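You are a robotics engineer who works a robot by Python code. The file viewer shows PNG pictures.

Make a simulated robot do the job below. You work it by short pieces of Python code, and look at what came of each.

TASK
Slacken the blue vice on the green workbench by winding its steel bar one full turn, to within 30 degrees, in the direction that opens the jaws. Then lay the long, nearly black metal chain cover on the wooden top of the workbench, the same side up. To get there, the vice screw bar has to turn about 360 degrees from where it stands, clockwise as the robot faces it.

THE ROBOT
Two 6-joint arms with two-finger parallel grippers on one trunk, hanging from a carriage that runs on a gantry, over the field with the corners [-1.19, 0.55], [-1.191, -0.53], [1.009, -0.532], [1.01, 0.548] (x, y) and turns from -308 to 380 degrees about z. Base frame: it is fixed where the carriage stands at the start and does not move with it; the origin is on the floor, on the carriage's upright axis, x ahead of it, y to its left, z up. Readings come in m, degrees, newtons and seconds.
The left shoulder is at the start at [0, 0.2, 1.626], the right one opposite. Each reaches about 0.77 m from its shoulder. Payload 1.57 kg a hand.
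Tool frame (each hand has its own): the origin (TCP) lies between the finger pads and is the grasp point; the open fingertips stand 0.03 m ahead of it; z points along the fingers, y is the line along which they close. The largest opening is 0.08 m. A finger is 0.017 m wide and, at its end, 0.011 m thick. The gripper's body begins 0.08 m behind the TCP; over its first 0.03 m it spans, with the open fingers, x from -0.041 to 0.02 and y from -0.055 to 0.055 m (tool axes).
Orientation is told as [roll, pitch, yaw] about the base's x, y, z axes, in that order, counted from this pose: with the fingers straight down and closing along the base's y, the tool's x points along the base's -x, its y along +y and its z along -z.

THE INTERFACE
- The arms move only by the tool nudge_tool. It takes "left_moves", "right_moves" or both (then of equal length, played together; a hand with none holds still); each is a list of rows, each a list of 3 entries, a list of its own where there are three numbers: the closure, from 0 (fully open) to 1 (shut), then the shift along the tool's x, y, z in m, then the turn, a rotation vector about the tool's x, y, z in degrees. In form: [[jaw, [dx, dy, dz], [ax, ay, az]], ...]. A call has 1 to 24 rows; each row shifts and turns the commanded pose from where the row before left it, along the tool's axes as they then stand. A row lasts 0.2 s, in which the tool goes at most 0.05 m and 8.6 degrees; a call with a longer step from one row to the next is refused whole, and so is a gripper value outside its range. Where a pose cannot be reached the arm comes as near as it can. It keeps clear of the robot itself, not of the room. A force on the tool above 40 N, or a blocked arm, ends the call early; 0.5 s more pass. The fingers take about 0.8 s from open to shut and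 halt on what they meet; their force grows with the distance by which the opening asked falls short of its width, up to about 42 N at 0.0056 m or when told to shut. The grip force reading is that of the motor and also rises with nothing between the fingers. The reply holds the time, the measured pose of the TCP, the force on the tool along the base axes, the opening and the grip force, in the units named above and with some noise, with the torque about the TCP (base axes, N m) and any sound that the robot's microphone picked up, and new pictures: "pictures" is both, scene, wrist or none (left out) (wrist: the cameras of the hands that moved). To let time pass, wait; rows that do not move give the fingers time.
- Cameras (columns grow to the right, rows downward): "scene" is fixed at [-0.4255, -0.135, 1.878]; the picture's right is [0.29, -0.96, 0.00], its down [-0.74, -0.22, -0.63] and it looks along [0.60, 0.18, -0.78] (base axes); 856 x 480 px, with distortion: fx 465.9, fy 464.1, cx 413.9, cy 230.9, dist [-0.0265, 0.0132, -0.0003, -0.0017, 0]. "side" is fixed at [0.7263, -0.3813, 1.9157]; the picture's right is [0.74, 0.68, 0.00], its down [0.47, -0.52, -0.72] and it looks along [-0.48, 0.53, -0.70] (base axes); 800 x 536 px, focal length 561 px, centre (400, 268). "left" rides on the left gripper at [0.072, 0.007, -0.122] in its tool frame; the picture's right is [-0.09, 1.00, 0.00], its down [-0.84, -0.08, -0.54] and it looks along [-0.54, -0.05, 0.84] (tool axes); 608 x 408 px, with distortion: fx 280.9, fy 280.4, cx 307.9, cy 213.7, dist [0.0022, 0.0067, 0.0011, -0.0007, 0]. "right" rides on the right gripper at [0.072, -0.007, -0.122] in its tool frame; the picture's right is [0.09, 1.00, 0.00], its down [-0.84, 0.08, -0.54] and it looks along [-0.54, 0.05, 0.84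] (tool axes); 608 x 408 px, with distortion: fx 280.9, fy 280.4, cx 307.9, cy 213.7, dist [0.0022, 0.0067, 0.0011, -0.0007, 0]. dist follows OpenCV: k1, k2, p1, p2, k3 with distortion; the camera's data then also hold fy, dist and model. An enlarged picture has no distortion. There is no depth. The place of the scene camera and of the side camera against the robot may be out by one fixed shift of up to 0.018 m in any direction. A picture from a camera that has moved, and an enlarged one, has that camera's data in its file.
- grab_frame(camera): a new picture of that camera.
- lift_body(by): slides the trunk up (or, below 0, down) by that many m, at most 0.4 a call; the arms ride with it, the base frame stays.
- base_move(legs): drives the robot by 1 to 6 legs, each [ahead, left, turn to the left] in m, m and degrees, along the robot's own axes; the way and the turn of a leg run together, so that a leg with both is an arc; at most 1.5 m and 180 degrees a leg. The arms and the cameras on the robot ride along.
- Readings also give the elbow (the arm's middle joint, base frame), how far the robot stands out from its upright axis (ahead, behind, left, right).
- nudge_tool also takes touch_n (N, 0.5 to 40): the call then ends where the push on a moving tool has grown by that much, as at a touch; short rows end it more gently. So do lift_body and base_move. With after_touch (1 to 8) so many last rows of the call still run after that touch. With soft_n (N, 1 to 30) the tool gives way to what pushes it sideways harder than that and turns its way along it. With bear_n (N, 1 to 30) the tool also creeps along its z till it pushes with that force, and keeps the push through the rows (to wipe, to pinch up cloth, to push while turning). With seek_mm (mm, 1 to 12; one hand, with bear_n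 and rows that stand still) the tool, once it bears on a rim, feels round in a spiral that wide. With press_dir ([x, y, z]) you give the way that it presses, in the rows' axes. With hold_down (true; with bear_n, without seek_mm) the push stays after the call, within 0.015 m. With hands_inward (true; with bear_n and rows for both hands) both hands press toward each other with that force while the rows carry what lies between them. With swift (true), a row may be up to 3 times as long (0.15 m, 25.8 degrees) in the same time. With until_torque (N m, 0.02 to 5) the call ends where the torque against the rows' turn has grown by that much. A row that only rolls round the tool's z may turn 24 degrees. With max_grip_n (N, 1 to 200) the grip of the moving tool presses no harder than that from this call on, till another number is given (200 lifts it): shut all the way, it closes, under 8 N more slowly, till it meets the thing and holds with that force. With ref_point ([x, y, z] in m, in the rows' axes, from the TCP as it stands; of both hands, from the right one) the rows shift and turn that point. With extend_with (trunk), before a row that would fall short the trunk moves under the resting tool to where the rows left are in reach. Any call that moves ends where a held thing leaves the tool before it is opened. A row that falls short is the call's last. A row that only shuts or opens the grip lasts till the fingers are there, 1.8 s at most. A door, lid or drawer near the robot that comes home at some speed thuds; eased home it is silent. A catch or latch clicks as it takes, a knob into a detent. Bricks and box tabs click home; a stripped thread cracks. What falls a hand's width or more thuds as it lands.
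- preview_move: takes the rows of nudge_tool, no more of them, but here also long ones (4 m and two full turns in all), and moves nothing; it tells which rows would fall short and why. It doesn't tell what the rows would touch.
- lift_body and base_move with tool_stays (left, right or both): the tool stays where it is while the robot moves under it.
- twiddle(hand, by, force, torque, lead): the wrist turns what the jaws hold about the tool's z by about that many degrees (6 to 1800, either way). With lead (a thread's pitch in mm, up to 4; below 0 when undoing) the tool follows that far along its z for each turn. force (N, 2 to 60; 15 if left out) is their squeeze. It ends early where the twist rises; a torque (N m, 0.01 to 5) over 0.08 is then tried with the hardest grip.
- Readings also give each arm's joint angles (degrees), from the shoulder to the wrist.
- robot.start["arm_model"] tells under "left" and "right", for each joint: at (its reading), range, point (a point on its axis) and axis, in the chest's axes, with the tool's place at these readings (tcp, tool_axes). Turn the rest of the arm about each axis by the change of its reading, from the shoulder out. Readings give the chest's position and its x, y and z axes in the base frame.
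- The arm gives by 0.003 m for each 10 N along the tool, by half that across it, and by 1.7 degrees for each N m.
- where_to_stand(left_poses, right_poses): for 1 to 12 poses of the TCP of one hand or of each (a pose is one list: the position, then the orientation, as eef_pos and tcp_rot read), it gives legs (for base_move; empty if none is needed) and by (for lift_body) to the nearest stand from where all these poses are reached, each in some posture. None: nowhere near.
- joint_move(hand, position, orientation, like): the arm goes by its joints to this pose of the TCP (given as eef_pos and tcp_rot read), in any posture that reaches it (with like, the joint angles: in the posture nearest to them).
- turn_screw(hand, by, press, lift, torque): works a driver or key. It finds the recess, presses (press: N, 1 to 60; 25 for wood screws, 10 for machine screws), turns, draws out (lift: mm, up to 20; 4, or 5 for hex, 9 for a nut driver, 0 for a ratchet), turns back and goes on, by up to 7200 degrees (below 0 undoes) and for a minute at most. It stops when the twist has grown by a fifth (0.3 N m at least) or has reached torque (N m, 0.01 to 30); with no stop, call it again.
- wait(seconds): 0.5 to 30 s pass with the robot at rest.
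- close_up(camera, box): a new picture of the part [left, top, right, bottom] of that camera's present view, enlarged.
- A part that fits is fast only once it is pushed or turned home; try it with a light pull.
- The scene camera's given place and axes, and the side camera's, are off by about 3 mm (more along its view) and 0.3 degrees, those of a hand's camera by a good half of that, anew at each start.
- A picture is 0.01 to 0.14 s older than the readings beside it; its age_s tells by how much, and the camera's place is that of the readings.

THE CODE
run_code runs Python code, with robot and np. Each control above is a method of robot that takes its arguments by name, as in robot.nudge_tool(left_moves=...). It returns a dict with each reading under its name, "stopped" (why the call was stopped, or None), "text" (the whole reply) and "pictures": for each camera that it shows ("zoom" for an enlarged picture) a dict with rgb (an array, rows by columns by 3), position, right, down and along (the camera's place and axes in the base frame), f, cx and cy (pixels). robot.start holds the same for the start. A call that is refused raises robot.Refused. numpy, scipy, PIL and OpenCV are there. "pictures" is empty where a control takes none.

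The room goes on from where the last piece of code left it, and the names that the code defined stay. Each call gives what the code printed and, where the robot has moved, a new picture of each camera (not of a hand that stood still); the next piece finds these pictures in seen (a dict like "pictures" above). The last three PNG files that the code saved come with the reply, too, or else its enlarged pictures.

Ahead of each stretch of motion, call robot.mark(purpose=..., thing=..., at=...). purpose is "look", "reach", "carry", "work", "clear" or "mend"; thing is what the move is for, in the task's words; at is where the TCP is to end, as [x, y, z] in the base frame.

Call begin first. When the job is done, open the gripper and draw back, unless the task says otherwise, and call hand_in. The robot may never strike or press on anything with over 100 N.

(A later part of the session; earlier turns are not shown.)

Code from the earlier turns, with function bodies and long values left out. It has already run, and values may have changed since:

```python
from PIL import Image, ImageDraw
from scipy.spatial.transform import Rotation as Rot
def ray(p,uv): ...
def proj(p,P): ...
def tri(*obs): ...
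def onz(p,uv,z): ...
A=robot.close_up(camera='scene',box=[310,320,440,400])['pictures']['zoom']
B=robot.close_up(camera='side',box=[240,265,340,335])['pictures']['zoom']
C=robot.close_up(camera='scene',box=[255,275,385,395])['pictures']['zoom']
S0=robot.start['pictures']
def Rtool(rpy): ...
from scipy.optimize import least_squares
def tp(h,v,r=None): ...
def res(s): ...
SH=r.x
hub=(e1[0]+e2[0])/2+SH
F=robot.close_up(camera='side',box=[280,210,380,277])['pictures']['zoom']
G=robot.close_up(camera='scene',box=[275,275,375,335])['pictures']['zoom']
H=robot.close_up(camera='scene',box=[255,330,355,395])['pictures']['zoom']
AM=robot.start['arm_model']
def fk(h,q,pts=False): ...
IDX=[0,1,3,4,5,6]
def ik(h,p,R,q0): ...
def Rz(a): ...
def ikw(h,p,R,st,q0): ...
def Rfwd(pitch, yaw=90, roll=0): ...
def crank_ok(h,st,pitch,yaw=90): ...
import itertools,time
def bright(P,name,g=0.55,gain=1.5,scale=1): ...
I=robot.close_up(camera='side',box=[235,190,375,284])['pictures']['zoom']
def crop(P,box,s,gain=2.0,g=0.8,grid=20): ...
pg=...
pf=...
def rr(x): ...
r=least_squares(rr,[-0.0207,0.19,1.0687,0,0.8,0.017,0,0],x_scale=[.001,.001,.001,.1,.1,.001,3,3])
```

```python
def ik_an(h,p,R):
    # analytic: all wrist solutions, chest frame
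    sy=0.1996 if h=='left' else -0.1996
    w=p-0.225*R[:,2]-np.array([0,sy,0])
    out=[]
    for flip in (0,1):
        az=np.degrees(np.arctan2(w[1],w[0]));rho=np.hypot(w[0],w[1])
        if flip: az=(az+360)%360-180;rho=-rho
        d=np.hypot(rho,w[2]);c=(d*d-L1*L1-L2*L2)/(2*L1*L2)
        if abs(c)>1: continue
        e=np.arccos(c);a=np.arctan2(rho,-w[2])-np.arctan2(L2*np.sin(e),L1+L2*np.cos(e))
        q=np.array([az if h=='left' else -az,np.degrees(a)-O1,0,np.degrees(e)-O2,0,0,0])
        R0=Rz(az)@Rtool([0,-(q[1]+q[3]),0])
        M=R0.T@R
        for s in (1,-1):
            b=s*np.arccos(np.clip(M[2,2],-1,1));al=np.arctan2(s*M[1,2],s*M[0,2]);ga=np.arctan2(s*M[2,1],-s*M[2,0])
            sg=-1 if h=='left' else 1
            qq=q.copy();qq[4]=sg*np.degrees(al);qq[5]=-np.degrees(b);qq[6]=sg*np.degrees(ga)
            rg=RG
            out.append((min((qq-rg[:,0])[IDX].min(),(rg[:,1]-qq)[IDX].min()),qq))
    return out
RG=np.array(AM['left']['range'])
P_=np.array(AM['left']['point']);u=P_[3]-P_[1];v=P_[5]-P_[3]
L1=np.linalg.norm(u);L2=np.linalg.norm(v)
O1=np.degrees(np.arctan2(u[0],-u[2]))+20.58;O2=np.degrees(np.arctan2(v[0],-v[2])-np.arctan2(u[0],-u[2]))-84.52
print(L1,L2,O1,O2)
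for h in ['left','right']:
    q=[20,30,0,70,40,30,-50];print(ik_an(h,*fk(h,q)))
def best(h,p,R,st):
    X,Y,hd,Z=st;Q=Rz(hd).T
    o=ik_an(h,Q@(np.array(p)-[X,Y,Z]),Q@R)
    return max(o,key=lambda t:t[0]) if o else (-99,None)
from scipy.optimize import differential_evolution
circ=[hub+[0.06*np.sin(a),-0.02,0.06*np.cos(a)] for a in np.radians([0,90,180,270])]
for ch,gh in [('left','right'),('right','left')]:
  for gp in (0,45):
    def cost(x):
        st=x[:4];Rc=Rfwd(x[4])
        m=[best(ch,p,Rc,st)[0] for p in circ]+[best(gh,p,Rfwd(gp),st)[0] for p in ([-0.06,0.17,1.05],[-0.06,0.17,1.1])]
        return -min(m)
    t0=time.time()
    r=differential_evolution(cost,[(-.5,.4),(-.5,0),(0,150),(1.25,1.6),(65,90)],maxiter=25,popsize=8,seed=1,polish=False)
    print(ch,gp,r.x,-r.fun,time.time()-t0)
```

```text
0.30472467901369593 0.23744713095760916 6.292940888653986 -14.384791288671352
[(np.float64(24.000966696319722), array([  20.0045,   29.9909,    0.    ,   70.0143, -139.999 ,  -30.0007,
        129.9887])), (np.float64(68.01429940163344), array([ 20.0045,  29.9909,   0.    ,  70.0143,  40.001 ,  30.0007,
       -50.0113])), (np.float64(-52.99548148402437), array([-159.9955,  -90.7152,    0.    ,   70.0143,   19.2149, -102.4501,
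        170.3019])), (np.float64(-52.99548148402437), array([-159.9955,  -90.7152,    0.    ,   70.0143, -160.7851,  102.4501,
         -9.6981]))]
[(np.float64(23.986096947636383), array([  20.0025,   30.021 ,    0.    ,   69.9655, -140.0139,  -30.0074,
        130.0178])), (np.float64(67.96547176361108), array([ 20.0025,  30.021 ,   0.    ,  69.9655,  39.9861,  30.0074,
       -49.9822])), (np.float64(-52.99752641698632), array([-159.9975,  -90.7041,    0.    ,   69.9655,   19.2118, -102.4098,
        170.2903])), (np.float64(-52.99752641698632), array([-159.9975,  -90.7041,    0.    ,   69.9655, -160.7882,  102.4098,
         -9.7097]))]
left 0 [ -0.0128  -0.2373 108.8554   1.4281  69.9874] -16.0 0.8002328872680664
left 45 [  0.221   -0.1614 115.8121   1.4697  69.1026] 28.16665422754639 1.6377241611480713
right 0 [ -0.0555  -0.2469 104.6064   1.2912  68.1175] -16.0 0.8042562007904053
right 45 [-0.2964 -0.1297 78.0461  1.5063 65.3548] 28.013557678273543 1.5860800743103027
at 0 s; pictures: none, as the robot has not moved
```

```python
def Ry(a): return Rot.from_euler('y',a,degrees=True).as_matrix()
def Rx(a): return Rot.from_euler('x',a,degrees=True).as_matrix()
def Rgrasp(ax,ay,flip=0):
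    # closing across the cover; leaned ay about the closing line, then ax about base x
    return Rx(ax)@Ry(ay)@Rtool([0,0,180*flip])
circ=[hub+[0.06*np.sin(a),-0.02,0.06*np.cos(a)] for a in np.radians(np.arange(0,360,45))]
for X,Y,hd in [(0,-.35,90),(0,-.3,110),(-0.03,-.25,120),(0.05,-.3,110),(0.25,-.25,110),(0.25,-0.2,125)]:
  for Z,pt in [(1.34,90),(1.40,75)]:
    st=(X,Y,hd,Z)
    c=[best('left',p,Rfwd(pt),st) for p in circ]
    s=f"{st} {pt} crank {min(m for m,q in c):.0f} j6min {min(abs(q[5]) if q is not None else 0 for m,q in c):.0f} |"
    for ax in (0,20,45):
        b=max([(min(best('right',p,Rgrasp(ax,ay,fl),st)[0] for p in ([-0.06,0.17,1.04],[-0.06,0.17,1.06])),ay,fl) for ay in range(-45,61,15) for fl in (0,1)])
        s+=f" ax{ax}: {b[0]:.0f} ay{b[1]} f{b[2]};"
    print(s)
print('trolley',tri((S0['scene'],(158,425)),(S0['side'],(320,188))))
print('pan',tri((S0['scene'],(308,190)),(S0['side'],(519,317))))
print('cabinet',tri((S0['scene'],(55,138)),(S0['side'],(470,63))))
```

```text
(0, -0.35, 90, 1.34) 90 crank 47 j6min 29 | ax0: -99 ay60 f1; ax20: 37 ay60 f1; ax45: 45 ay60 f1;
(0, -0.35, 90, 1.4) 75 crank 48 j6min 23 | ax0: -99 ay60 f1; ax20: 26 ay45 f1; ax45: 41 ay60 f1;
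(0, -0.3, 110, 1.34) 90 crank 42 j6min 24 | ax0: 18 ay60 f1; ax20: 26 ay60 f1; ax45: 40 ay60 f1;
(0, -0.3, 110, 1.4) 75 crank 43 j6min 18 | ax0: 24 ay60 f1; ax20: 33 ay60 f1; ax45: 43 ay60 f1;
(-0.03, -0.25, 120, 1.34) 90 crank 27 j6min 30 | ax0: 8 ay60 f1; ax20: 17 ay60 f1; ax45: 22 ay60 f1;
(-0.03, -0.25, 120, 1.4) 75 crank 28 j6min 24 | ax0: 15 ay60 f1; ax20: 24 ay60 f1; ax45: 33 ay60 f1;
(0.05, -0.3, 110, 1.34) 90 crank 44 j6min 11 | ax0: 24 ay60 f1; ax20: 32 ay60 f1; ax45: 34 ay60 f1;
(0.05, -0.3, 110, 1.4) 75 crank 38 j6min 5 | ax0: 31 ay60 f1; ax20: 38 ay60 f1; ax45: 40 ay60 f1;
(0.25, -0.25, 110, 1.34) 90 crank 42 j6min 30 | ax0: 30 ay60 f1; ax20: 20 ay60 f1; ax45: 16 ay15 f1;
(0.25, -0.25, 110, 1.4) 75 crank 43 j6min 23 | ax0: 36 ay60 f1; ax20: 26 ay60 f1; ax45: 22 ay60 f1;
(0.25, -0.2, 125, 1.34) 90 crank 44 j6min 37 | ax0: 22 ay60 f1; ax20: 10 ay60 f1; ax45: 21 ay15 f0;
(0.25, -0.2, 125, 1.4) 75 crank 45 j6min 31 | ax0: 25 ay60 f1; ax20: 13 ay60 f1; ax45: 27 ay0 f0;
trolley (array([-0.3095,  0.4098,  0.97  ]), [0.0073, 0.0073])
pan (array([0.3614, 0.4124, 0.9421]), [0.0056, 0.0056])
cabinet (array([0.0033, 0.6458, 1.3541]), [0.0003, 0.0003])
at 0 s; pictures: none, as the robot has not moved
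```

```python
def leg(a,b):
    th=np.radians(b[2]-a[2]);t=Rz(a[2])[:2,:2].T@(np.array(b[:2])-a[:2])
    if abs(th)<1e-6: return [t[0],t[1],0]
    V=np.array([[np.sin(th),-(1-np.cos(th))],[1-np.cos(th),np.sin(th)]])/th
    u=np.linalg.solve(V,t);return [float(u[0]),float(u[1]),float(np.degrees(th))]
def sim(a,legs,arc=True):
    a=np.array(a,float);out=[]
    for l in legs:
        h0=a[2]
        for i in range(50):
            a[:2]+=Rz(a[2]+l[2]/100 if arc else h0)[:2,:2]@np.array(l[:2])/50;a[2]+=l[2]/50;out.append(a.copy())
    return np.array(out)
pts=np.array([tp(h,v) for h in ('left','right') for v in [(0,.052,.03),(0,-.052,.03),(.09,0,-.122),(0,.06,-.08),(0,-.06,-.08)]])
def boxd(p,lo,hi): return np.linalg.norm(np.maximum(0,np.maximum(np.array(lo)-p,p-np.array(hi))),axis=-1)
for mid in [(0.02,-0.2,25),(0.03,-0.16,20),(0.0,-0.25,35),(0.03,-0.2,35)]:
    legs=[leg((0,0,0),mid),leg(mid,(0,-0.32,105))]
    for arc in (1,0):
        tr=sim((0,0,0),legs,arc);dm=9
        for s in tr:
            P=(Rz(s[2])@pts.T).T[:,:2]+s[:2]
            dm=min(dm,boxd(P,(-.18,.11),(.05,.33)).min(),boxd(P,(-.11,.05),(-.015,.12)).min())
        print(mid,np.round(legs,3).tolist(),arc,tr[-1],round(dm,3))
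print(robot.where_to_stand(left_poses=[[-0.06,0.04,0.89,0,-80,90],[-0.06,0.04,1.0,0,-80,90]])['text'])
```

```text
(0.02, -0.2, 25) [[-0.024, -0.201, 25.0], [-0.127, -0.035, 80.0]] 1 [ -0.    -0.32 105.  ] 0.0
(0.02, -0.2, 25) [[-0.024, -0.201, 25.0], [-0.127, -0.035, 80.0]] 0 [ -0.1244  -0.2871 105.    ] 0.0
(0.03, -0.16, 20) [[0.002, -0.164, 20.0], [-0.171, -0.052, 85.0]] 1 [ -0.    -0.32 105.  ] 0.0
(0.03, -0.16, 20) [[0.002, -0.164, 20.0], [-0.171, -0.052, 85.0]] 0 [ -0.1412  -0.2709 105.    ] 0.0
(0.0, -0.25, 35) [[-0.076, -0.242, 35.0], [-0.07, -0.025, 70.0]] 1 [ -0.    -0.32 105.  ] 0.0
(0.0, -0.25, 35) [[-0.076, -0.242, 35.0], [-0.07, -0.025, 70.0]] 0 [ -0.1191  -0.3032 105.    ] 0.0
(0.03, -0.2, 35) [[-0.032, -0.203, 35.0], [-0.131, -0.014, 70.0]] 1 [ -0.    -0.32 105.  ] 0.0
(0.03, -0.2, 35) [[-0.032, -0.203, 35.0], [-0.131, -0.014, 70.0]] 0 [ -0.1315  -0.2893 105.    ] 0.0
legs: [[0.0, -0.375, 0.0]]
by: -0.3
at 0 s; pictures: scene, side
```

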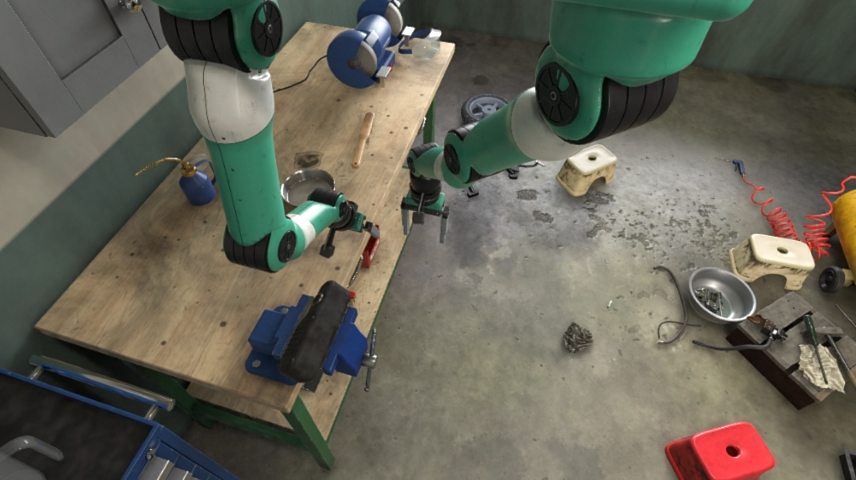

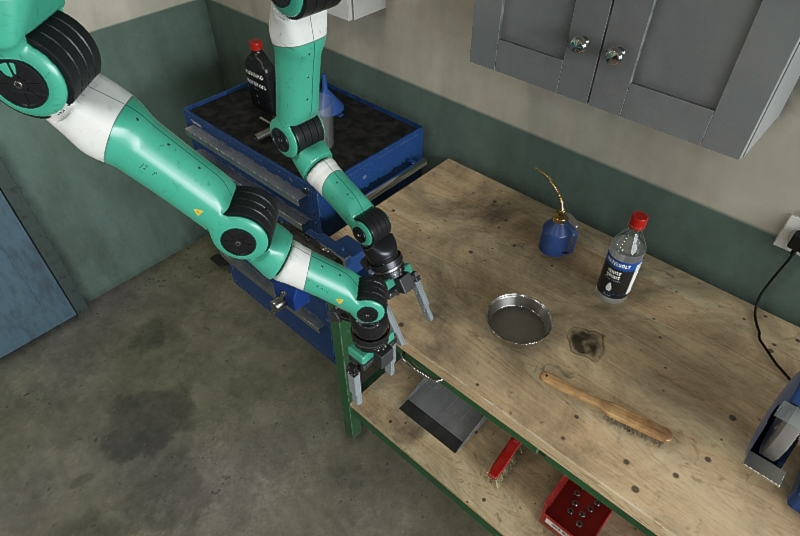

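```python
for mid,end in [((0.02,-0.35,25),(0,-.33,105)),((0.03,-0.36,35),(0,-.33,105)),((0.0,-0.36,30),(0,-.34,105)),((0.02,-0.37,40),(0.0,-.34,105))]:
    legs=[leg((0,0,0),mid),leg(mid,end)]
    for arc in (1,0):
        tr=sim((0,0,0),legs,arc);dm=9
        for s in tr:
            P=(Rz(s[2])@pts.T).T[:,:2]+s[:2]
            dm=min(dm,boxd(P,(-.18,.11),(.05,.33)).min(),boxd(P,(-.11,.05),(-.015,.12)).min())
        print(mid,np.round(legs,3).tolist(),arc,tr[-1],round(dm,3))
```

```text
(0.02, -0.35, 25) [[-0.057, -0.349, 25.0], [0.011, 0.029, 80.0]] 1 [ -0.    -0.33 105.  ] 0.006
(0.02, -0.35, 25) [[-0.057, -0.349, 25.0], [0.011, 0.029, 80.0]] 0 [ -0.0594  -0.3182 105.    ] 0.0
(0.03, -0.36, 35) [[-0.081, -0.358, 35.0], [0.019, 0.041, 70.0]] 1 [ -0.    -0.33 105.  ] 0.0
(0.03, -0.36, 35) [[-0.081, -0.358, 35.0], [0.019, 0.041, 70.0]] 0 [ -0.0887  -0.3134 105.    ] 0.0
(0.0, -0.36, 30) [[-0.094, -0.352, 30.0], [0.02, 0.008, 75.0]] 1 [  0.    -0.34 105.  ] 0.0
(0.0, -0.36, 30) [[-0.094, -0.352, 30.0], [0.02, 0.008, 75.0]] 0 [ -0.0812  -0.3347 105.    ] 0.0
(0.02, -0.37, 40) [[-0.11, -0.362, 40.0], [0.024, 0.03, 65.0]] 1 [ -0.    -0.34 105.  ] 0.0
(0.02, -0.37, 40) [[-0.11, -0.362, 40.0], [0.024, 0.03, 65.0]] 0 [ -0.1108  -0.3238 105.    ] 0.0
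at 0 s; pictures: none, as the robot has not moved
```

```python
for mid,end in [((0.02,-0.33,0),(0,-.33,105)),((0.04,-0.3,5),(0,-.33,105)),((0.03,-0.26,0),(0,-.34,105)),((0.06,-0.33,15),(0.0,-.34,105))]:
    legs=[leg((0,0,0),mid),leg(mid,end)]
    for arc in (1,0):
        tr=sim((0,0,0),legs,arc);dm=[]
        for s in tr:
            P=(Rz(s[2])@pts.T).T[:,:2]+s[:2]
            dm.append(np.minimum(boxd(P,(-.18,.11),(.05,.33)),boxd(P,(-.11,.05),(-.015,.12))))
        dm=np.array(dm)
        print(mid,np.round(legs,3).tolist(),arc,tr[-1],round(dm.min(),3),np.unravel_index(dm.argmin(),dm.shape))
```

```text
(0.02, -0.33, 0) [[0.02, -0.33, 0.0], [-0.014, 0.018, 105.0]] 1 [ -0.    -0.33 105.  ] 0.027 (np.int64(72), np.int64(0))
(0.02, -0.33, 0) [[0.02, -0.33, 0.0], [-0.014, 0.018, 105.0]] 0 [  0.0059  -0.3117 105.    ] 0.023 (np.int64(72), np.int64(0))
(0.04, -0.3, 5) [[0.027, -0.302, 5.0], [-0.054, 0.018, 100.0]] 1 [ -0.    -0.33 105.  ] 0.006 (np.int64(71), np.int64(0))
(0.04, -0.3, 5) [[0.027, -0.302, 5.0], [-0.054, 0.018, 100.0]] 0 [ -0.0286  -0.2886 105.    ] 0.0 (np.int64(71), np.int64(0))
(0.03, -0.26, 0) [[0.03, -0.26, 0.0], [-0.094, -0.029, 105.0]] 1 [ -0.    -0.34 105.  ] 0.0 (np.int64(71), np.int64(0))
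(0.03, -0.26, 0) [[0.03, -0.26, 0.0], [-0.094, -0.029, 105.0]] 0 [ -0.0644  -0.2888 105.    ] 0.0 (np.int64(71), np.int64(0))
(0.06, -0.33, 15) [[0.016, -0.336, 15.0], [-0.043, 0.052, 90.0]] 1 [ -0.    -0.34 105.  ] 0.026 (np.int64(69), np.int64(0))
(0.06, -0.33, 15) [[0.016, -0.336, 15.0], [-0.043, 0.052, 90.0]] 0 [ -0.0385  -0.2967 105.    ] 0.023 (np.int64(67), np.int64(0))
at 0 s; pictures: none, as the robot has not moved
```

```python
mid=(0.04,-0.36,10);end=(0,-0.35,105)
legs=[leg((0,0,0),mid),leg(mid,end)]
robot.mark(purpose='reach',thing='steel bar of the vice',at=[-0.05,0.04,1.0])
r=robot.base_move(legs=legs);print(r['text'])
print({a:b for a,b in r['pictures']['scene'].items() if a!='rgb'})
```

```text
clock: 6.4
left_eef_pos: [-0.2522, -0.1783, 0.9988]
left_tcp_rot: [-0.1, -28.7, 104.9]
left_ft_force: [0.6, -0.5, -1.2]
left_torque: [0.01, 0.04, -0.03]
left_gripper_width: 0.0799
left_gripper_force: 0.1
left_joint angles: [0.0, -20.6, 0.0, 84.5, 0.0, -35.3, 0.0]
left_elbow: [-0.1748, -0.4733, 1.3295]
right_eef_pos: [-0.1112, -0.096, 1.0008]
right_tcp_rot: [0.1, 0.1, 104.9]
right_ft_force: [-0.1, 0.2, -0.3]
right_torque: [0.02, -0.01, 0.0]
right_gripper_width: 0.0801
right_gripper_force: 0.1
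right_joint angles: [-41.5, 32.2, 0.0, 22.8, 0.0, -55.0, 41.5]
right_elbow: [0.0354, -0.1908, 1.3886]
trunk travel left (down, up): [-0.625, 0.011]
robot x, y, heading: [0.0005, -0.352, 105.1]
stands out: [0.323, 0.135, 0.263, 0.289]
chest position: [-0.0008, -0.346, 1.6243]
chest axes: [[-0.2595, 0.9657, 0.0], [-0.9657, -0.2595, -0.0001], [-0.0001, 0.0, 1.0]]
{'position': array([-0.4255, -0.135 ,  1.878 ]), 'right': array([ 0.2856, -0.9584,  0.    ]), 'down': array([-0.7447, -0.2219, -0.6294]), 'along': array([ 0.6032,  0.1797, -0.7771]), 'f': 465.9, 'cx': 413.9, 'cy': 230.9, 'fy': 464.1, 'dist': array([-0.0265,  0.0132, -0.0003, -0.0017,  0.    ]), 'model': 'radial', 'age_s': 0.125}
at 6 s; pictures: scene, right, left, side
```

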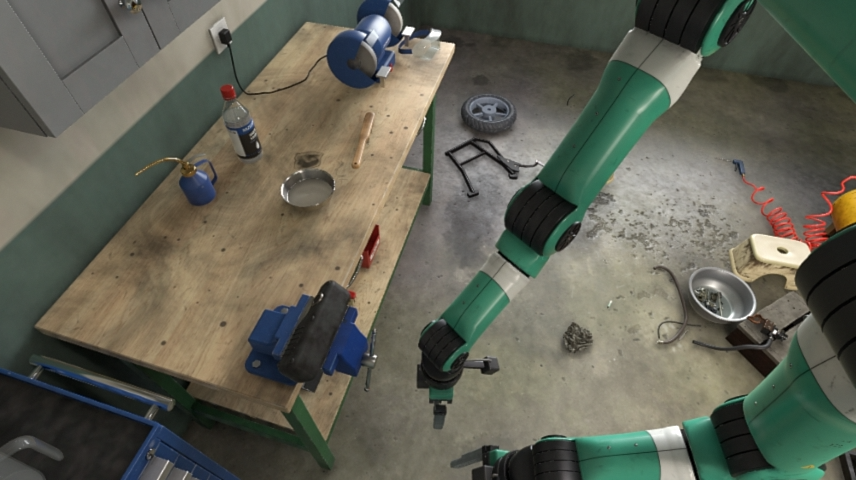

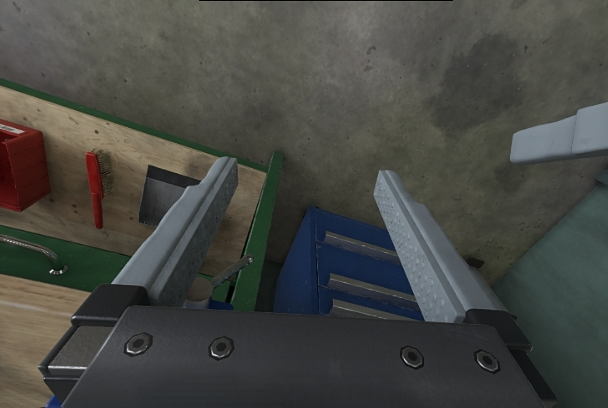

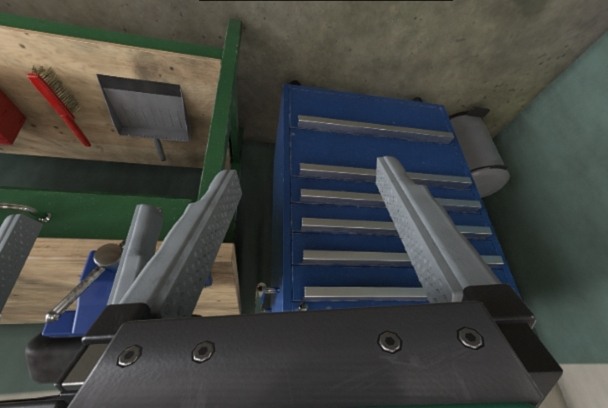

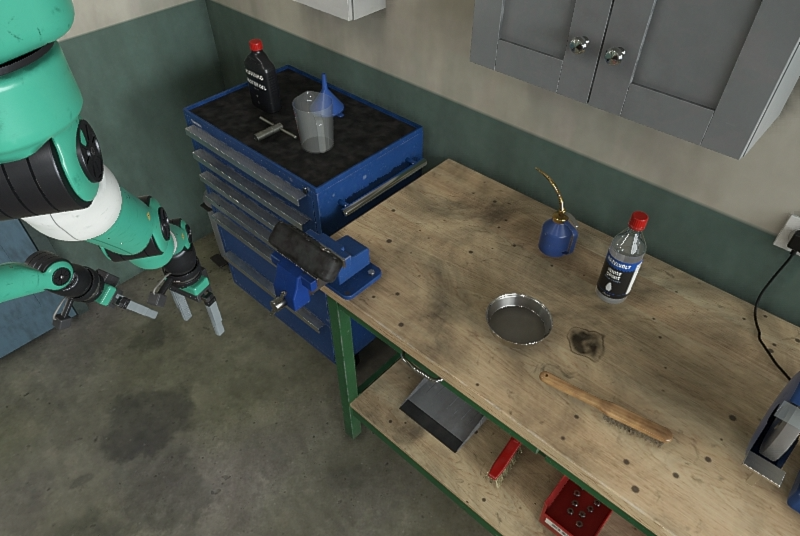

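```python
r1=r;S1=dict(seen)
J=robot.close_up(camera='side',box=[250,210,400,315])['pictures']['zoom']
K=robot.close_up(camera='side',box=[255,215,365,289])['pictures']['zoom']
Lz=robot.close_up(camera='left',box=[20,230,180,345])['pictures']['zoom']
Rz_=robot.close_up(camera='right',box=[170,240,280,315])['pictures']['zoom']
bright(J,'j.png',0.8,1.6);bright(K,'k.png',0.8,3,1.5)
W=Image.new('RGB',(1216,408));W.paste(Image.fromarray(Lz['rgb']),(0,0));W.paste(Image.fromarray(Rz_['rgb']),(608,0));W.save('l.png')
```

```text
at 6 s; pictures: j.png, k.png, l.png
```

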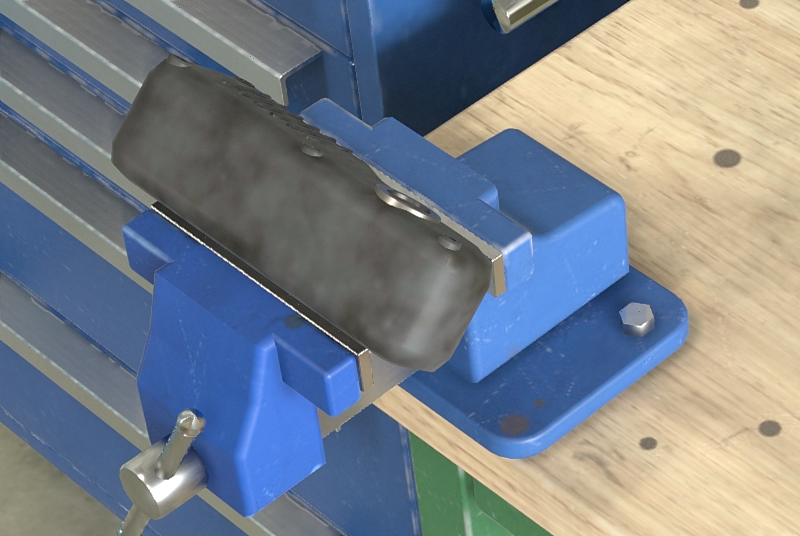

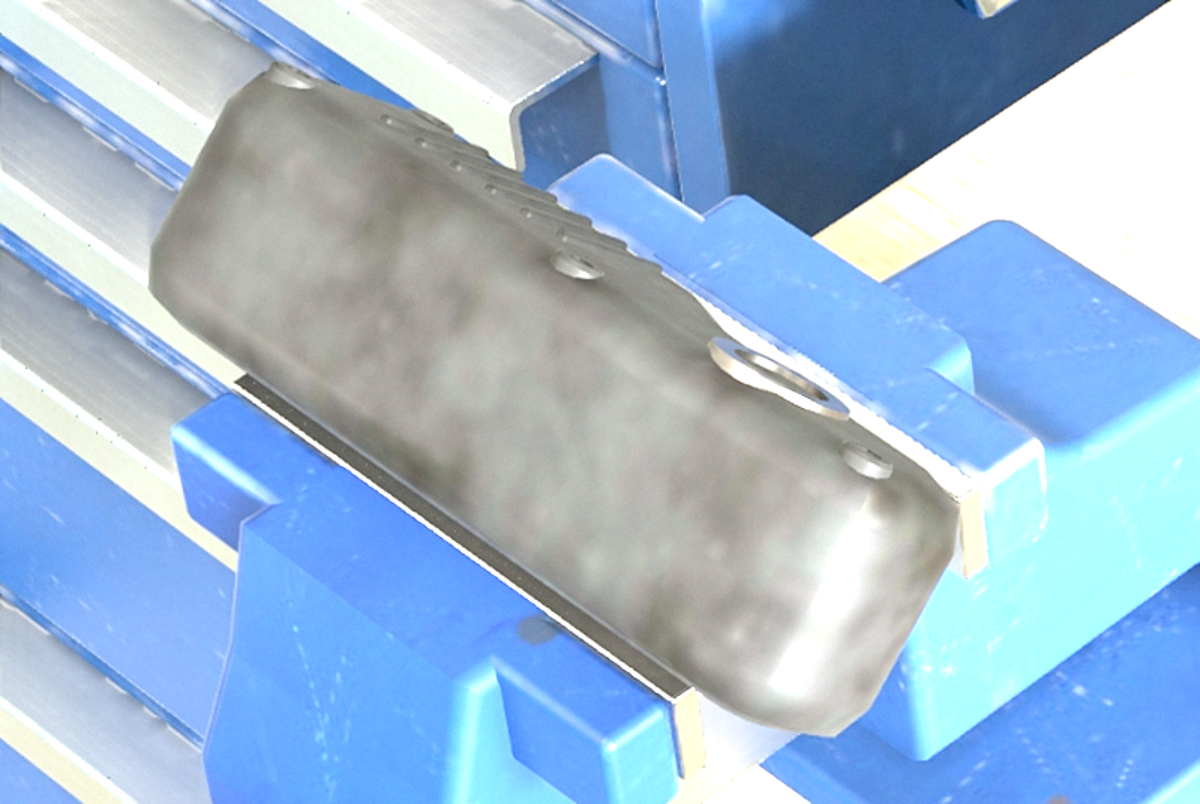

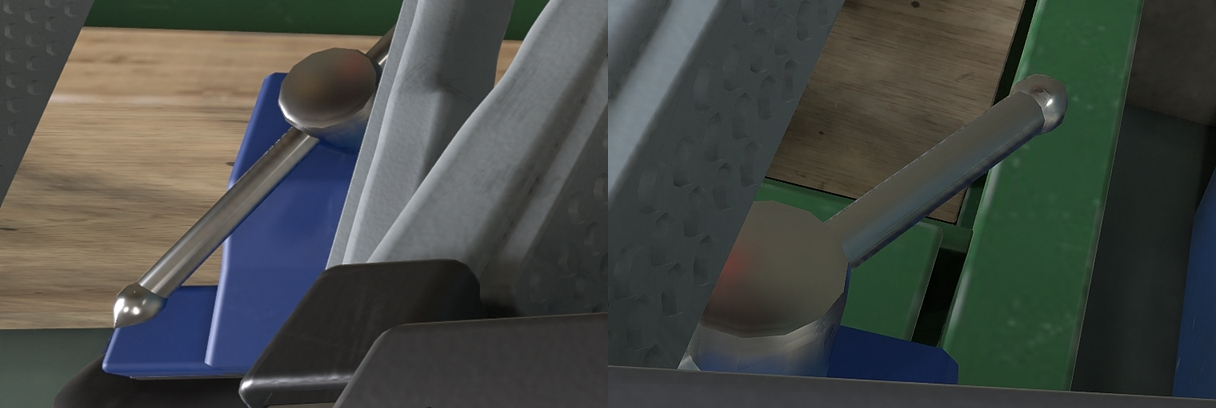

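```python
silP=[(G,p) for p in [(365,153),(383,115),(400,87),(425,64),(470,42),(505,47),(550,83),(600,118),(620,137),(631,155),(630,180),(612,225)]]+[(K,np.array(p)/1.5) for p in [(900,455),(935,483),(957,505),(955,555),(920,620),(870,705),(835,737),(770,724),(725,708)]]
silM=[(H,p) for p in [(250,225),(231,285),(248,318),(300,348),(378,387),(430,385),(480,372),(500,352),(520,318),(540,280),(300,115),(335,45)]]+[(K,np.array(p)/1.5) for p in [(265,75),(228,100),(190,170),(150,248),(150,288),(185,327),(240,368),(370,97),(675,282)]]
def sdf(P,x,wide):
    th,cy,cz,hn,wa,wb,x0,x1,rad=x
    n=np.array([0,np.sin(th),np.cos(th)]);w=np.array([0,np.cos(th),-np.sin(th)])
    d=P-[0,cy,cz]   # cy,cz: sharp top ridge
    W=wa if wide else wb
    q=np.stack([np.abs(P[:,0]-(x0+x1)/2)-(x1-x0)/2,np.abs(d@n+hn/2)-hn/2,np.abs(d@w-W/2)-W/2],1)+rad
    return np.linalg.norm(np.maximum(q,0),axis=1)+np.minimum(q.max(1),0)-rad
ts=np.linspace(0.75,1.5,3000)
RP=[(lambda o,d:o+np.outer(ts,d))(*ray(c,p)) for c,p in silP];RM=[(lambda o,d:o+np.outer(ts,d))(*ray(c,p)) for c,p in silM]
surf=np.array([[-0.1403,0.1864,1.0698],[-0.0845,0.1866,1.0699],[-0.0858,0.2115,1.0446]])
def rs(x): return np.r_[[sdf(P,x,0).min() for P in RP],[sdf(P,x,1).min() for P in RM],sdf(surf,x,1)-0.001]*1000
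fit=least_squares(rs,[0.8,0.168,1.085,0.06,0.06,0.045,-0.17,0.035,0.012],x_scale=[.1]+[.002]*8);print(fit.x,np.degrees(fit.x[0]),np.round(fit.fun,1))
yy,zz=np.meshgrid(np.arange(.1,.25,.0005),np.arange(.95,1.1,.0005));PP=np.stack([np.full(yy.size,-.06),yy.ravel(),zz.ravel()],1)
for wd in (1,0):
    Q=PP[sdf(PP,fit.x,wd)<0];print(wd,[Q[i] for i in (Q[:,1].argmin(),Q[:,1].argmax(),Q[:,2].argmin(),Q[:,2].argmax())])
print('front plate inner far',tri((G,(606,241)),(K,(693/1.5,689/1.5))),'outer',tri((G,(617,244)),(K,(674/1.5,700/1.5))))
print('front plate near outer',tri((H,(549,283)),(K,(236/1.5,383/1.5))))
print('hub face by hands',tri((Lz,(327,88)),(Rz_,(772-608,268))))
def shifted(P):
    Q=dict(P);Q['position']=P['position']+SH;return Q
print('top',tri((Lz,(139,303)),(shifted(A),(425,66)),(shifted(B),(353,211))))
print('low',tri((Rz_,(1039-608,103)),(shifted(A),(380,414)),(shifted(B),(262,378))))
print('hub',tri((Lz,(327,88)),(Rz_,(772-608,268)),(shifted(A),(432,252)),(shifted(B),(275,317))))
```

```text
[ 0.7791  0.1716  1.0837  0.0598  0.0612  0.0472 -0.173   0.0285  0.0123] 44.63628960736588 [-1.3 -1.1 -1.8 -0.6  0.7  0.1 -0.6 -0.1 -0.5  0.3  0.5  0.9  1.2  0.5
  1.4  0.8  0.6 -0.3 -0.1 -1.8 -2.6 -1.3 -1.2  0.3  0.2  0.3  1.2  0.8
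  0.8  1.9  2.6 -0.   0.  -0.1 -0.8 -0.4 -0.3 -1.4 -1.3 -1.1  1.1  2.1
 -0.5 -0.3  1.1]
1 [array([-0.06  ,  0.135 ,  1.0385]), array([-0.06  ,  0.2095,  1.0375]), array([-0.06  ,  0.171 ,  1.0035]), array([-0.06  ,  0.17  ,  1.0785])]
0 [array([-0.06  ,  0.135 ,  1.0385]), array([-0.06  ,  0.2   ,  1.0495]), array([-0.06  ,  0.1605,  1.0135]), array([-0.06  ,  0.17  ,  1.0785])]
front plate inner far (array([0.0033, 0.1389, 1.0299]), [0.0024, 0.0024]) outer (array([0.0029, 0.135 , 1.0301]), [0.0017, 0.0017])
front plate near outer (array([-0.1389,  0.1348,  1.0295]), [0.0022, 0.0022])
hub face by hands (array([-0.061 ,  0.0505,  0.9473]), [0.001, 0.001])
top (array([-0.023 ,  0.0626,  1.0109]), [0.0012, 0.0019, 0.0016])
low (array([-0.098 ,  0.0631,  0.8802]), [0.0014, 0.0025, 0.0012])
hub (array([-0.0608,  0.0515,  0.9464]), [0.0011, 0.001, 0.0018, 0.0015])
at 6 s; pictures: none, as the robot has not moved
```

```python
hub=np.array([-0.0607,0.0628,0.946])
circ=[hub+[0.06*np.sin(a),-0.02,0.06*np.cos(a)] for a in np.radians(np.arange(0,360,45))]
nC=np.array([0,1,1])/2**.5;wC=np.array([0,1,-1])/2**.5
ridge=np.array([0,0.1716,1.0837])+SH*[0,1,1]
gp=ridge+wC*0.0236-nC*0.022+[-0.005,0,0];print(gp)
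for X,Y,hd in [(0,-.346,105),(0,-.28,105),(0,-.22,105),(0,-.3,125),(0,-.25,120),(0,-.2,120),(0.03,-.2,135)]:
  for Z,pt in [(1.32,90),(1.40,75)]:
    st=(X,Y,hd,Z)
    c=[best('left',p,Rfwd(pt),st) for p in circ]
    s=f"{st} {pt} crank {min(m for m,q in c):.0f} j6min {min(abs(q[5]) if q is not None else 0 for m,q in c):.0f} |"
    for ay in (30,45,60,75):
        for fl in (0,1):
            s+=f" {ay}/{fl}: {min(best('right',p,Rgrasp(-45,ay,fl),st)[0] for p in (gp,gp+[0,0,.06],gp+[.07,.02,.02])):.0f}"
    print(s)
crop(K,(380,130,680,400),3,3).save('a.png');crop(G,(170,60,470,440),3,3).save('b.png');crop(J,(280,300,500,480),4,1.5).save('c.png')
```

```text
[-0.005   0.1687  1.0441]
(0, -0.346, 105, 1.32) 90 crank 48 j6min 20 | 30/0: -99 30/1: -99 45/0: -99 45/1: -99 60/0: -99 60/1: -99 75/0: -99 75/1: -99
(0, -0.346, 105, 1.4) 75 crank 42 j6min 17 | 30/0: -99 30/1: -99 45/0: -99 45/1: -99 60/0: -99 60/1: -99 75/0: -99 75/1: -99
(0, -0.28, 105, 1.32) 90 crank 38 j6min 28 | 30/0: -99 30/1: -99 45/0: -99 45/1: -99 60/0: -4 60/1: -4 75/0: 3 75/1: 3
(0, -0.28, 105, 1.4) 75 crank 41 j6min 24 | 30/0: -99 30/1: -99 45/0: -99 45/1: -99 60/0: -99 60/1: -99 75/0: -99 75/1: -99
(0, -0.22, 105, 1.32) 90 crank 27 j6min 41 | 30/0: -24 30/1: -24 45/0: -18 45/1: -18 60/0: -10 60/1: -10 75/0: -0 75/1: -0
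(0, -0.22, 105, 1.4) 75 crank 29 j6min 35 | 30/0: -15 30/1: -15 45/0: -9 45/1: -9 60/0: -4 60/1: -4 75/0: 3 75/1: 3
(0, -0.3, 125, 1.32) 90 crank 37 j6min 14 | 30/0: -24 30/1: -24 45/0: -18 45/1: -18 60/0: -12 60/1: -12 75/0: -3 75/1: -3
(0, -0.3, 125, 1.4) 75 crank 37 j6min 10 | 30/0: -99 30/1: -99 45/0: -10 45/1: -10 60/0: -4 60/1: -4 75/0: 1 75/1: 1
(0, -0.25, 120, 1.32) 90 crank 31 j6min 20 | 30/0: -29 30/1: -29 45/0: -22 45/1: -22 60/0: -13 60/1: -13 75/0: -4 75/1: -4
(0, -0.25, 120, 1.4) 75 crank 33 j6min 16 | 30/0: -20 30/1: -20 45/0: -14 45/1: -14 60/0: -8 60/1: -8 75/0: -1 75/1: -1
(0, -0.2, 120, 1.32) 90 crank 21 j6min 27 | 30/0: -33 30/1: -33 45/0: -25 45/1: -25 60/0: -15 60/1: -15 75/0: -6 75/1: -6
(0, -0.2, 120, 1.4) 75 crank 23 j6min 22 | 30/0: -26 30/1: -26 45/0: -19 45/1: -19 60/0: -12 60/1: -12 75/0: -5 75/1: -5
(0.03, -0.2, 135, 1.32) 90 crank 27 j6min 3 | 30/0: -35 30/1: -35 45/0: -26 45/1: -26 60/0: -17 60/1: -17 75/0: -8 75/1: -8
(0.03, -0.2, 135, 1.4) 75 crank 28 j6min 3 | 30/0: -29 30/1: -29 45/0: -22 45/1: -22 60/0: -15 60/1: -15 75/0: -8 75/1: -8
at 6 s; pictures: a.png, b.png, c.png
```

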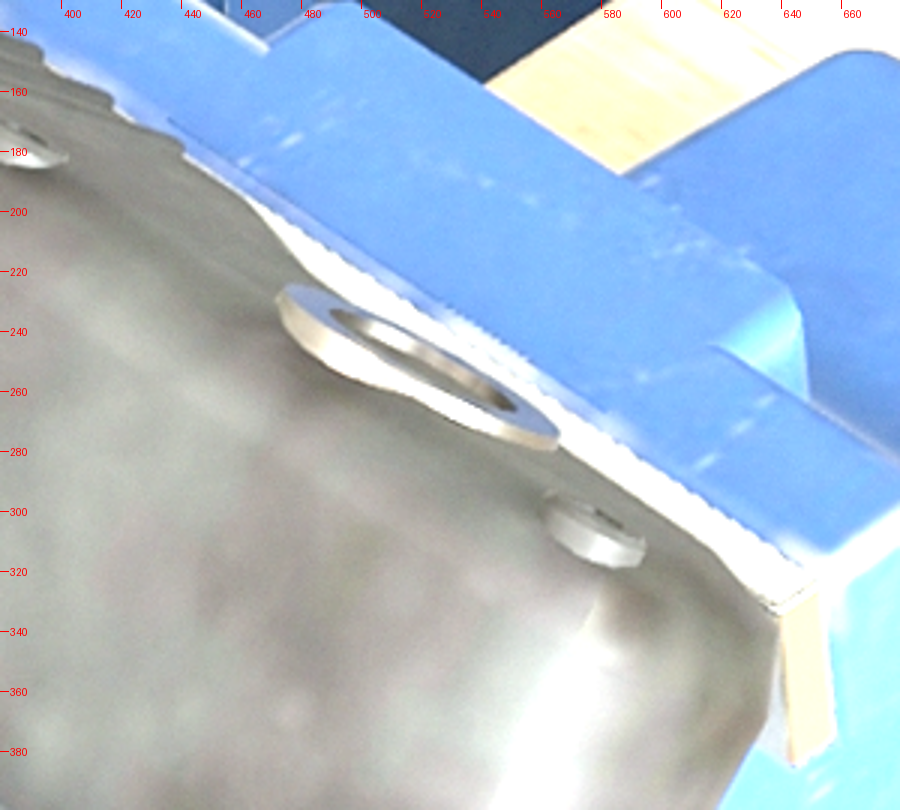

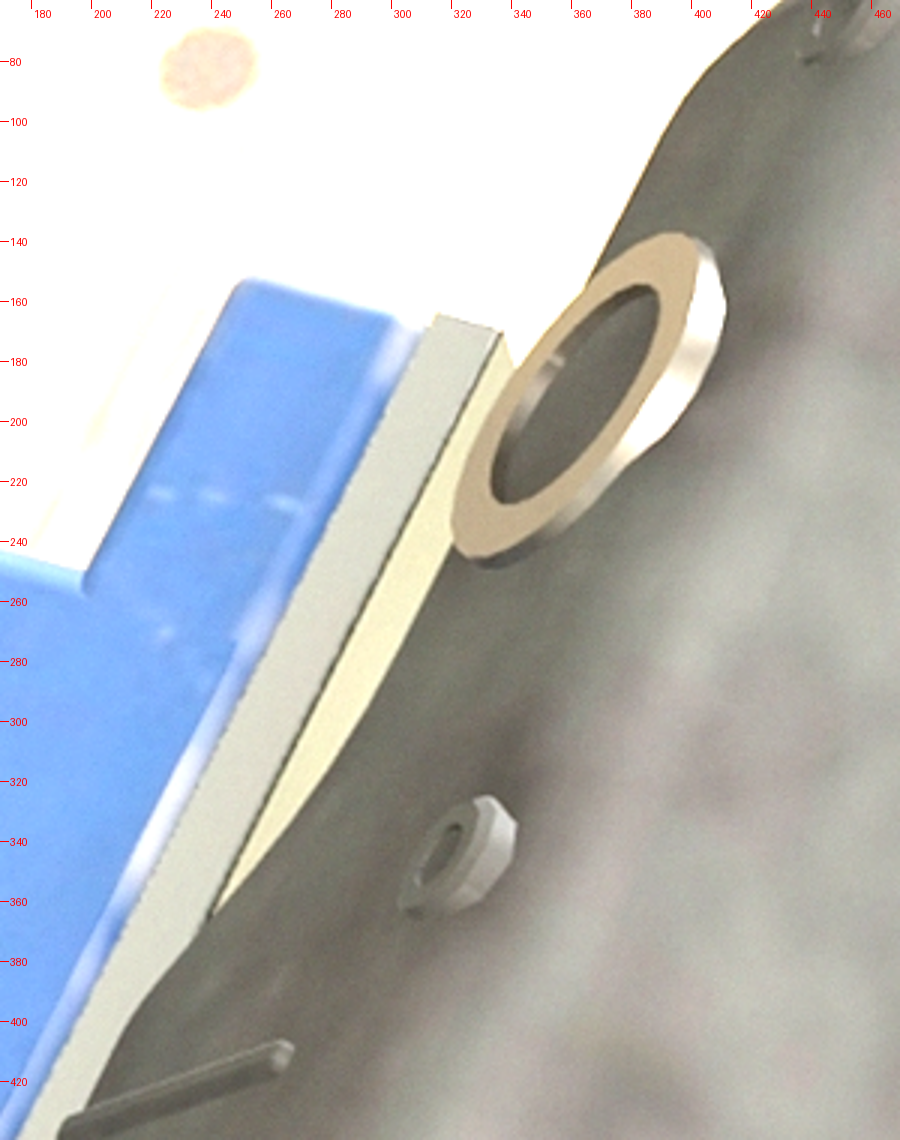

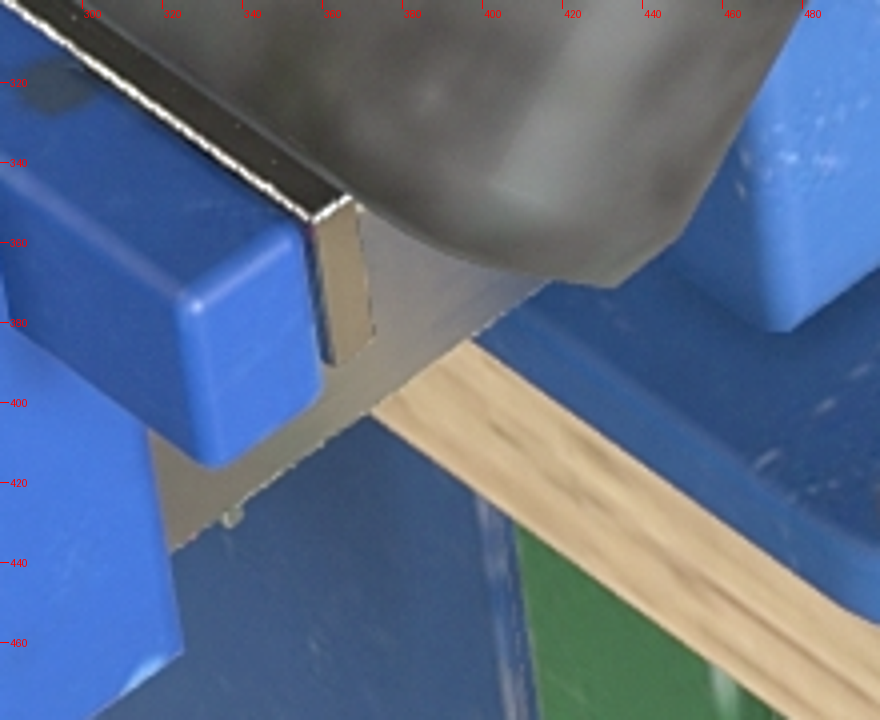

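```python
circ=[hub+[0.06*np.sin(a),-0.02,0.06*np.cos(a)] for a in np.radians(np.arange(0,360,90))]
for ay in (40,55,70,85):
  for sd in (1,2):
    def cost(x):
        st=x[:4];Rc=Rfwd(x[4])
        m=[best('left',p,Rc,st)[0] for p in circ]+[best('right',p,Rgrasp(-45,ay,1),st)[0] for p in (gp,gp+[0,0,.05])]
        return -min(m)
    r=differential_evolution(cost,[(-.1,.45),(-.45,0.1),(70,170),(1.25,1.6),(65,90)],maxiter=50,popsize=10,seed=sd,polish=False,tol=0)
    print(ay,r.x,-r.fun,best('right',gp,Rgrasp(-45,ay,1),r.x[:4])[1].round(),best('left',circ[0],Rfwd(r.x[4]),r.x[:4])[1].round())
```

```text
40 [  0.2248  -0.0982 111.4138   1.5065  65.1029] 27.18156202508668 [ -19.   38.    0.   29. -121.   77.  128.] [  63.  -26.    0.   94. -112.   76.   72.]
40 [  0.2299  -0.1039 114.2635   1.5069  65.1458] 26.79366975255803 [ -17.   37.    0.   31. -121.   78.  129.] [  53.  -25.    0.   93. -110.   70.   75.]
55 [  0.198   -0.1164 107.5944   1.5082  65.0431] 33.681320318044925 [ -16.   29.    0.   37. -110.   75.  121.] [  60.  -31.    0.   96. -108.   69.   71.]
55 [  0.2042  -0.1289 109.6755   1.5036  65.6206] 33.43538541144263 [ -14.   31.    0.   35. -110.   74.  121.] [  47.  -29.    0.   96. -106.   60.   76.]
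70 [  0.1874  -0.1666 114.2245   1.4938  65.7853] 39.72876624906186 [ -4.  23.   0.  42. -97.  72. 115.] [  13.  -26.    0.   97. -105.   35.   91.]
70 [  0.1899  -0.1612 114.5064   1.4965  65.0023] 39.79345770527385 [ -4.  22.   0.  43. -97.  71. 115.] [  15.  -26.    0.   97. -106.   37.   91.]
85 [  0.221   -0.1731 120.519    1.4749  65.1992] 46.258585420878156 [ -4.  15.   0.  49. -79.  61. 107.] [  14.  -19.    0.   98. -115.   44.  100.]
85 [  0.2126  -0.1754 120.7858   1.4762  65.0355] 46.396698613329804 [ -2.  14.   0.  50. -80.  62. 107.] [  10.  -19.    0.   98. -115.   41.  102.]
at 6 s; pictures: none, as the robot has not moved
```

```python
def near(h,p,R,st,q0):
    X,Y,hd,Z=st;Q=Rz(hd).T
    o=ik_an(h,Q@(np.array(p)-[X,Y,Z]),Q@R)
    if not o: return -99,np.array(q0,float)
    return min(o,key=lambda t:np.abs(t[1]-q0).sum())
def cpt(a,rad=0.06,dy=-0.02,dz=0.005): return hub+[rad*np.sin(np.radians(a)),dy,rad*np.cos(np.radians(a))+dz]
for st,pt in [((0.2,-0.16,112,1.44),75),((0.22,-0.15,115,1.44),75),((0.2,-0.15,105,1.44),75),((0.2,-0.15,105,1.42),80)]:
    q=np.array([20,-20,0,95,-100,45,90.]);L=[]
    for a in range(0,361,30):
        m,q=near('left',cpt(a),Rfwd(pt),st,q);L.append(np.r_[q,m])
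    L=np.array(L);print(st,pt,'\n',L.min(0).round(),'\n',L.max(0).round(), near('left',cpt(190,dy=-0.08),Rfwd(pt),st,q))
    for ay in (50,65):
        print('  R',ay,[(round(m),q.round()) for m,q in [best('right',p,Rgrasp(-45,ay,fl),st) for p in (gp,gp+[.08,.04,.04]) for fl in (0,)]])
last=r1
def pose(h,r=None):
    r=r or last
    return np.array(r[h+'_eef_pos']),Rtool(r[h+'_tcp_rot'])
def stance(r=None):
    r=r or last
    c=r['chest position'];a=r['chest axes'][0]
    return (c[0],c[1],np.degrees(np.arctan2(a[1],a[0])),c[2])
def rows_from(p,R,poses,jaw):
    rows=[];jaw=np.broadcast_to(jaw,len(poses))
    for (p2,R2),j in zip(poses,jaw):
        rows.append([float(j),(R.T@(p2-p)).tolist(),Rot.from_matrix(R.T@R2).as_rotvec(degrees=True).tolist()]);p,R=p2,R2
    return rows
def fkw(h,q,st):
    p,R=fk(h,q);return Rz(st[2])@p+[st[0],st[1],st[3]],Rot.from_matrix(Rz(st[2])@R).as_matrix()
def line(p,R,p2,R2,n):
    rv=Rot.from_matrix(R.T@R2).as_rotvec()
    return [(p+(np.array(p2)-p)*t,R@Rot.from_rotvec(rv*t).as_matrix()) for t in np.arange(1,n+1)/n]
def maxstep(rows): return round(max(np.linalg.norm(r[1]) for r in rows),4),round(max(np.linalg.norm(r[2]) for r in rows),2)
def track(h,poses,st=None,q=None):
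    st=st or stance();q=np.array(last[h+'_joint angles']) if q is None else q;L=[]
    for p,R in poses:
        m,q=near(h,p,R,st,q);L.append(np.r_[q[IDX],m])
    return np.array(L).round()
```

```text
(0.2, -0.16, 112, 1.44) 75 
 [ -7. -33.   0.  60. -99.  21.  35.  33.] 
 [ 44. -13.   0. 105. -42.  62.  83.  53.] (np.float64(35.68856533170219), array([  67.8414,  -16.872 ,    0.    ,   61.6922, -100.587 ,   79.3114,
         45.8343]))
  R 50 [(28, array([  -9.,   31.,    0.,   54., -117.,   87.,  -41.])), (12, array([   3.,   30.,    0.,   65., -116.,  103.,  -37.]))]
  R 65 [(38, array([  -8.,   21.,    0.,   63., -106.,   77.,  -45.])), (22, array([   6.,   21.,    0.,   73., -107.,   93.,  -39.]))]
(0.22, -0.15, 115, 1.44) 75 
 [   9.  -31.    0.   58. -101.   34.   47.   35.] 
 [ 44.  -9.   0. 104. -67.  66.  84.  54.] (np.float64(35.28411468224921), array([  65.0929,  -13.0401,    0.    ,   59.0814, -100.9793,   79.7159,
         47.02  ]))
  R 50 [(30, array([ -10.,   29.,    0.,   58., -117.,   85.,  -38.])), (14, array([   3.,   27.,    0.,   71., -116.,  101.,  -34.]))]
  R 65 [(41, array([  -9.,   19.,    0.,   66., -107.,   74.,  -42.])), (25, array([   5.,   18.,    0.,   77., -107.,   90.,  -37.]))]
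(0.2, -0.15, 105, 1.44) 75 
 [   1.  -38.    0.   62. -101.   25.   33.   28.] 
 [ 63. -16.   0. 107. -40.  73.  78.  47.] (np.float64(9.230910078508373), array([  97.7691,  -17.0422,    0.    ,   61.7948, -116.687 ,   94.5537,
         40.635 ]))
  R 50 [(30, array([ -16.,   36.,    0.,   45., -117.,   85.,  -45.])), (14, array([  -5.,   34.,    0.,   59., -117.,  101.,  -40.]))]
  R 65 [(39, array([ -15.,   25.,    0.,   56., -106.,   76.,  -47.])), (23, array([  -2.,   24.,    0.,   67., -107.,   92.,  -41.]))]
(0.2, -0.15, 105, 1.42) 80 
 [  4. -38.   0.  63. -96.  31.  31.  28.] 
 [ 65. -16.   0. 107. -39.  77.  76.  45.] (np.float64(6.64039964814495), array([ 100.3596,  -16.948 ,    0.    ,   62.0746, -115.2996,  100.1598,
         40.5853]))
  R 50 [(27, array([ -16.,   35.,    0.,   53., -117.,   88.,  -39.])), (12, array([  -5.,   34.,    0.,   64., -116.,  103.,  -35.]))]
  R 65 [(37, array([ -15.,   24.,    0.,   63., -107.,   78.,  -41.])), (22, array([  -2.,   24.,    0.,   73., -107.,   93.,  -36.]))]
at 6 s; pictures: none, as the robot has not moved
```

```python
ST=(0.23,-0.165,115,1.44);LEAN=60
Rg=Rgrasp(-45,LEAN,0)
pre=gp-Rg[:,2]*0.115
m,qR=best('right',pre,Rg,ST);print(pre,m,qR.round())
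st=stance();N=24
q0=np.array(last['right_joint angles'])
s_=np.arange(1,N+1)/N
PR=[fkw('right',q0+(qR-q0)*t,st) for t in s_]
pl,Rl=pose('left');pr,Rr=pose('right')
PL=line(pl,Rl,[-0.258,-0.155,1.05],Rfwd(75,105),N)
rowsR=rows_from(pr,Rr,PR,0.);rowsL=rows_from(pl,Rl,PL,1.)
print(maxstep(rowsR),maxstep(rowsL));print(np.array([p+R[:,2]*.03 for p,R in PR])[::2]);print(track('left',PL)[::4])
print(robot.preview_move(left_moves=rowsL,right_moves=rowsR)['text'])
```

```text
[0.0946 0.2093 1.0848] 19.372991194910426 [   7.   24.    0.   72. -110.   96.  -37.]
(np.float64(0.0457), np.float64(9.91)) (np.float64(0.0024), np.float64(1.93))
[[-0.1265 -0.0485  0.9756]
 [-0.1537  0.0372  1.0065]
 [-0.1752  0.1095  1.0562]
 [-0.1908  0.1628  1.1175]
 [-0.2013  0.1944  1.1822]
 [-0.2075  0.2045  1.2418]
 [-0.2098  0.1961  1.2892]
 [-0.2078  0.1743  1.3195]
 [-0.2     0.1447  1.3306]
 [-0.1843  0.1125  1.3237]
 [-0.1582  0.0815  1.3028]
 [-0.1204  0.0533  1.2738]]
[[  0. -22.  85.   0. -33.  -1.  22.]
 [  0. -24.  84.   1. -21.  -1.  34.]
 [  0. -25.  80.   1.  -9.  -1.  41.]
 [ -0. -25.  75.   0.   4.  -0.  41.]
 [ -0. -24.  68.   1.  17.  -1.  42.]
 [ -1. -21.  59.   1.  32.  -1.  45.]]
every row is in reach
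at 6 s; pictures: scene, side
```

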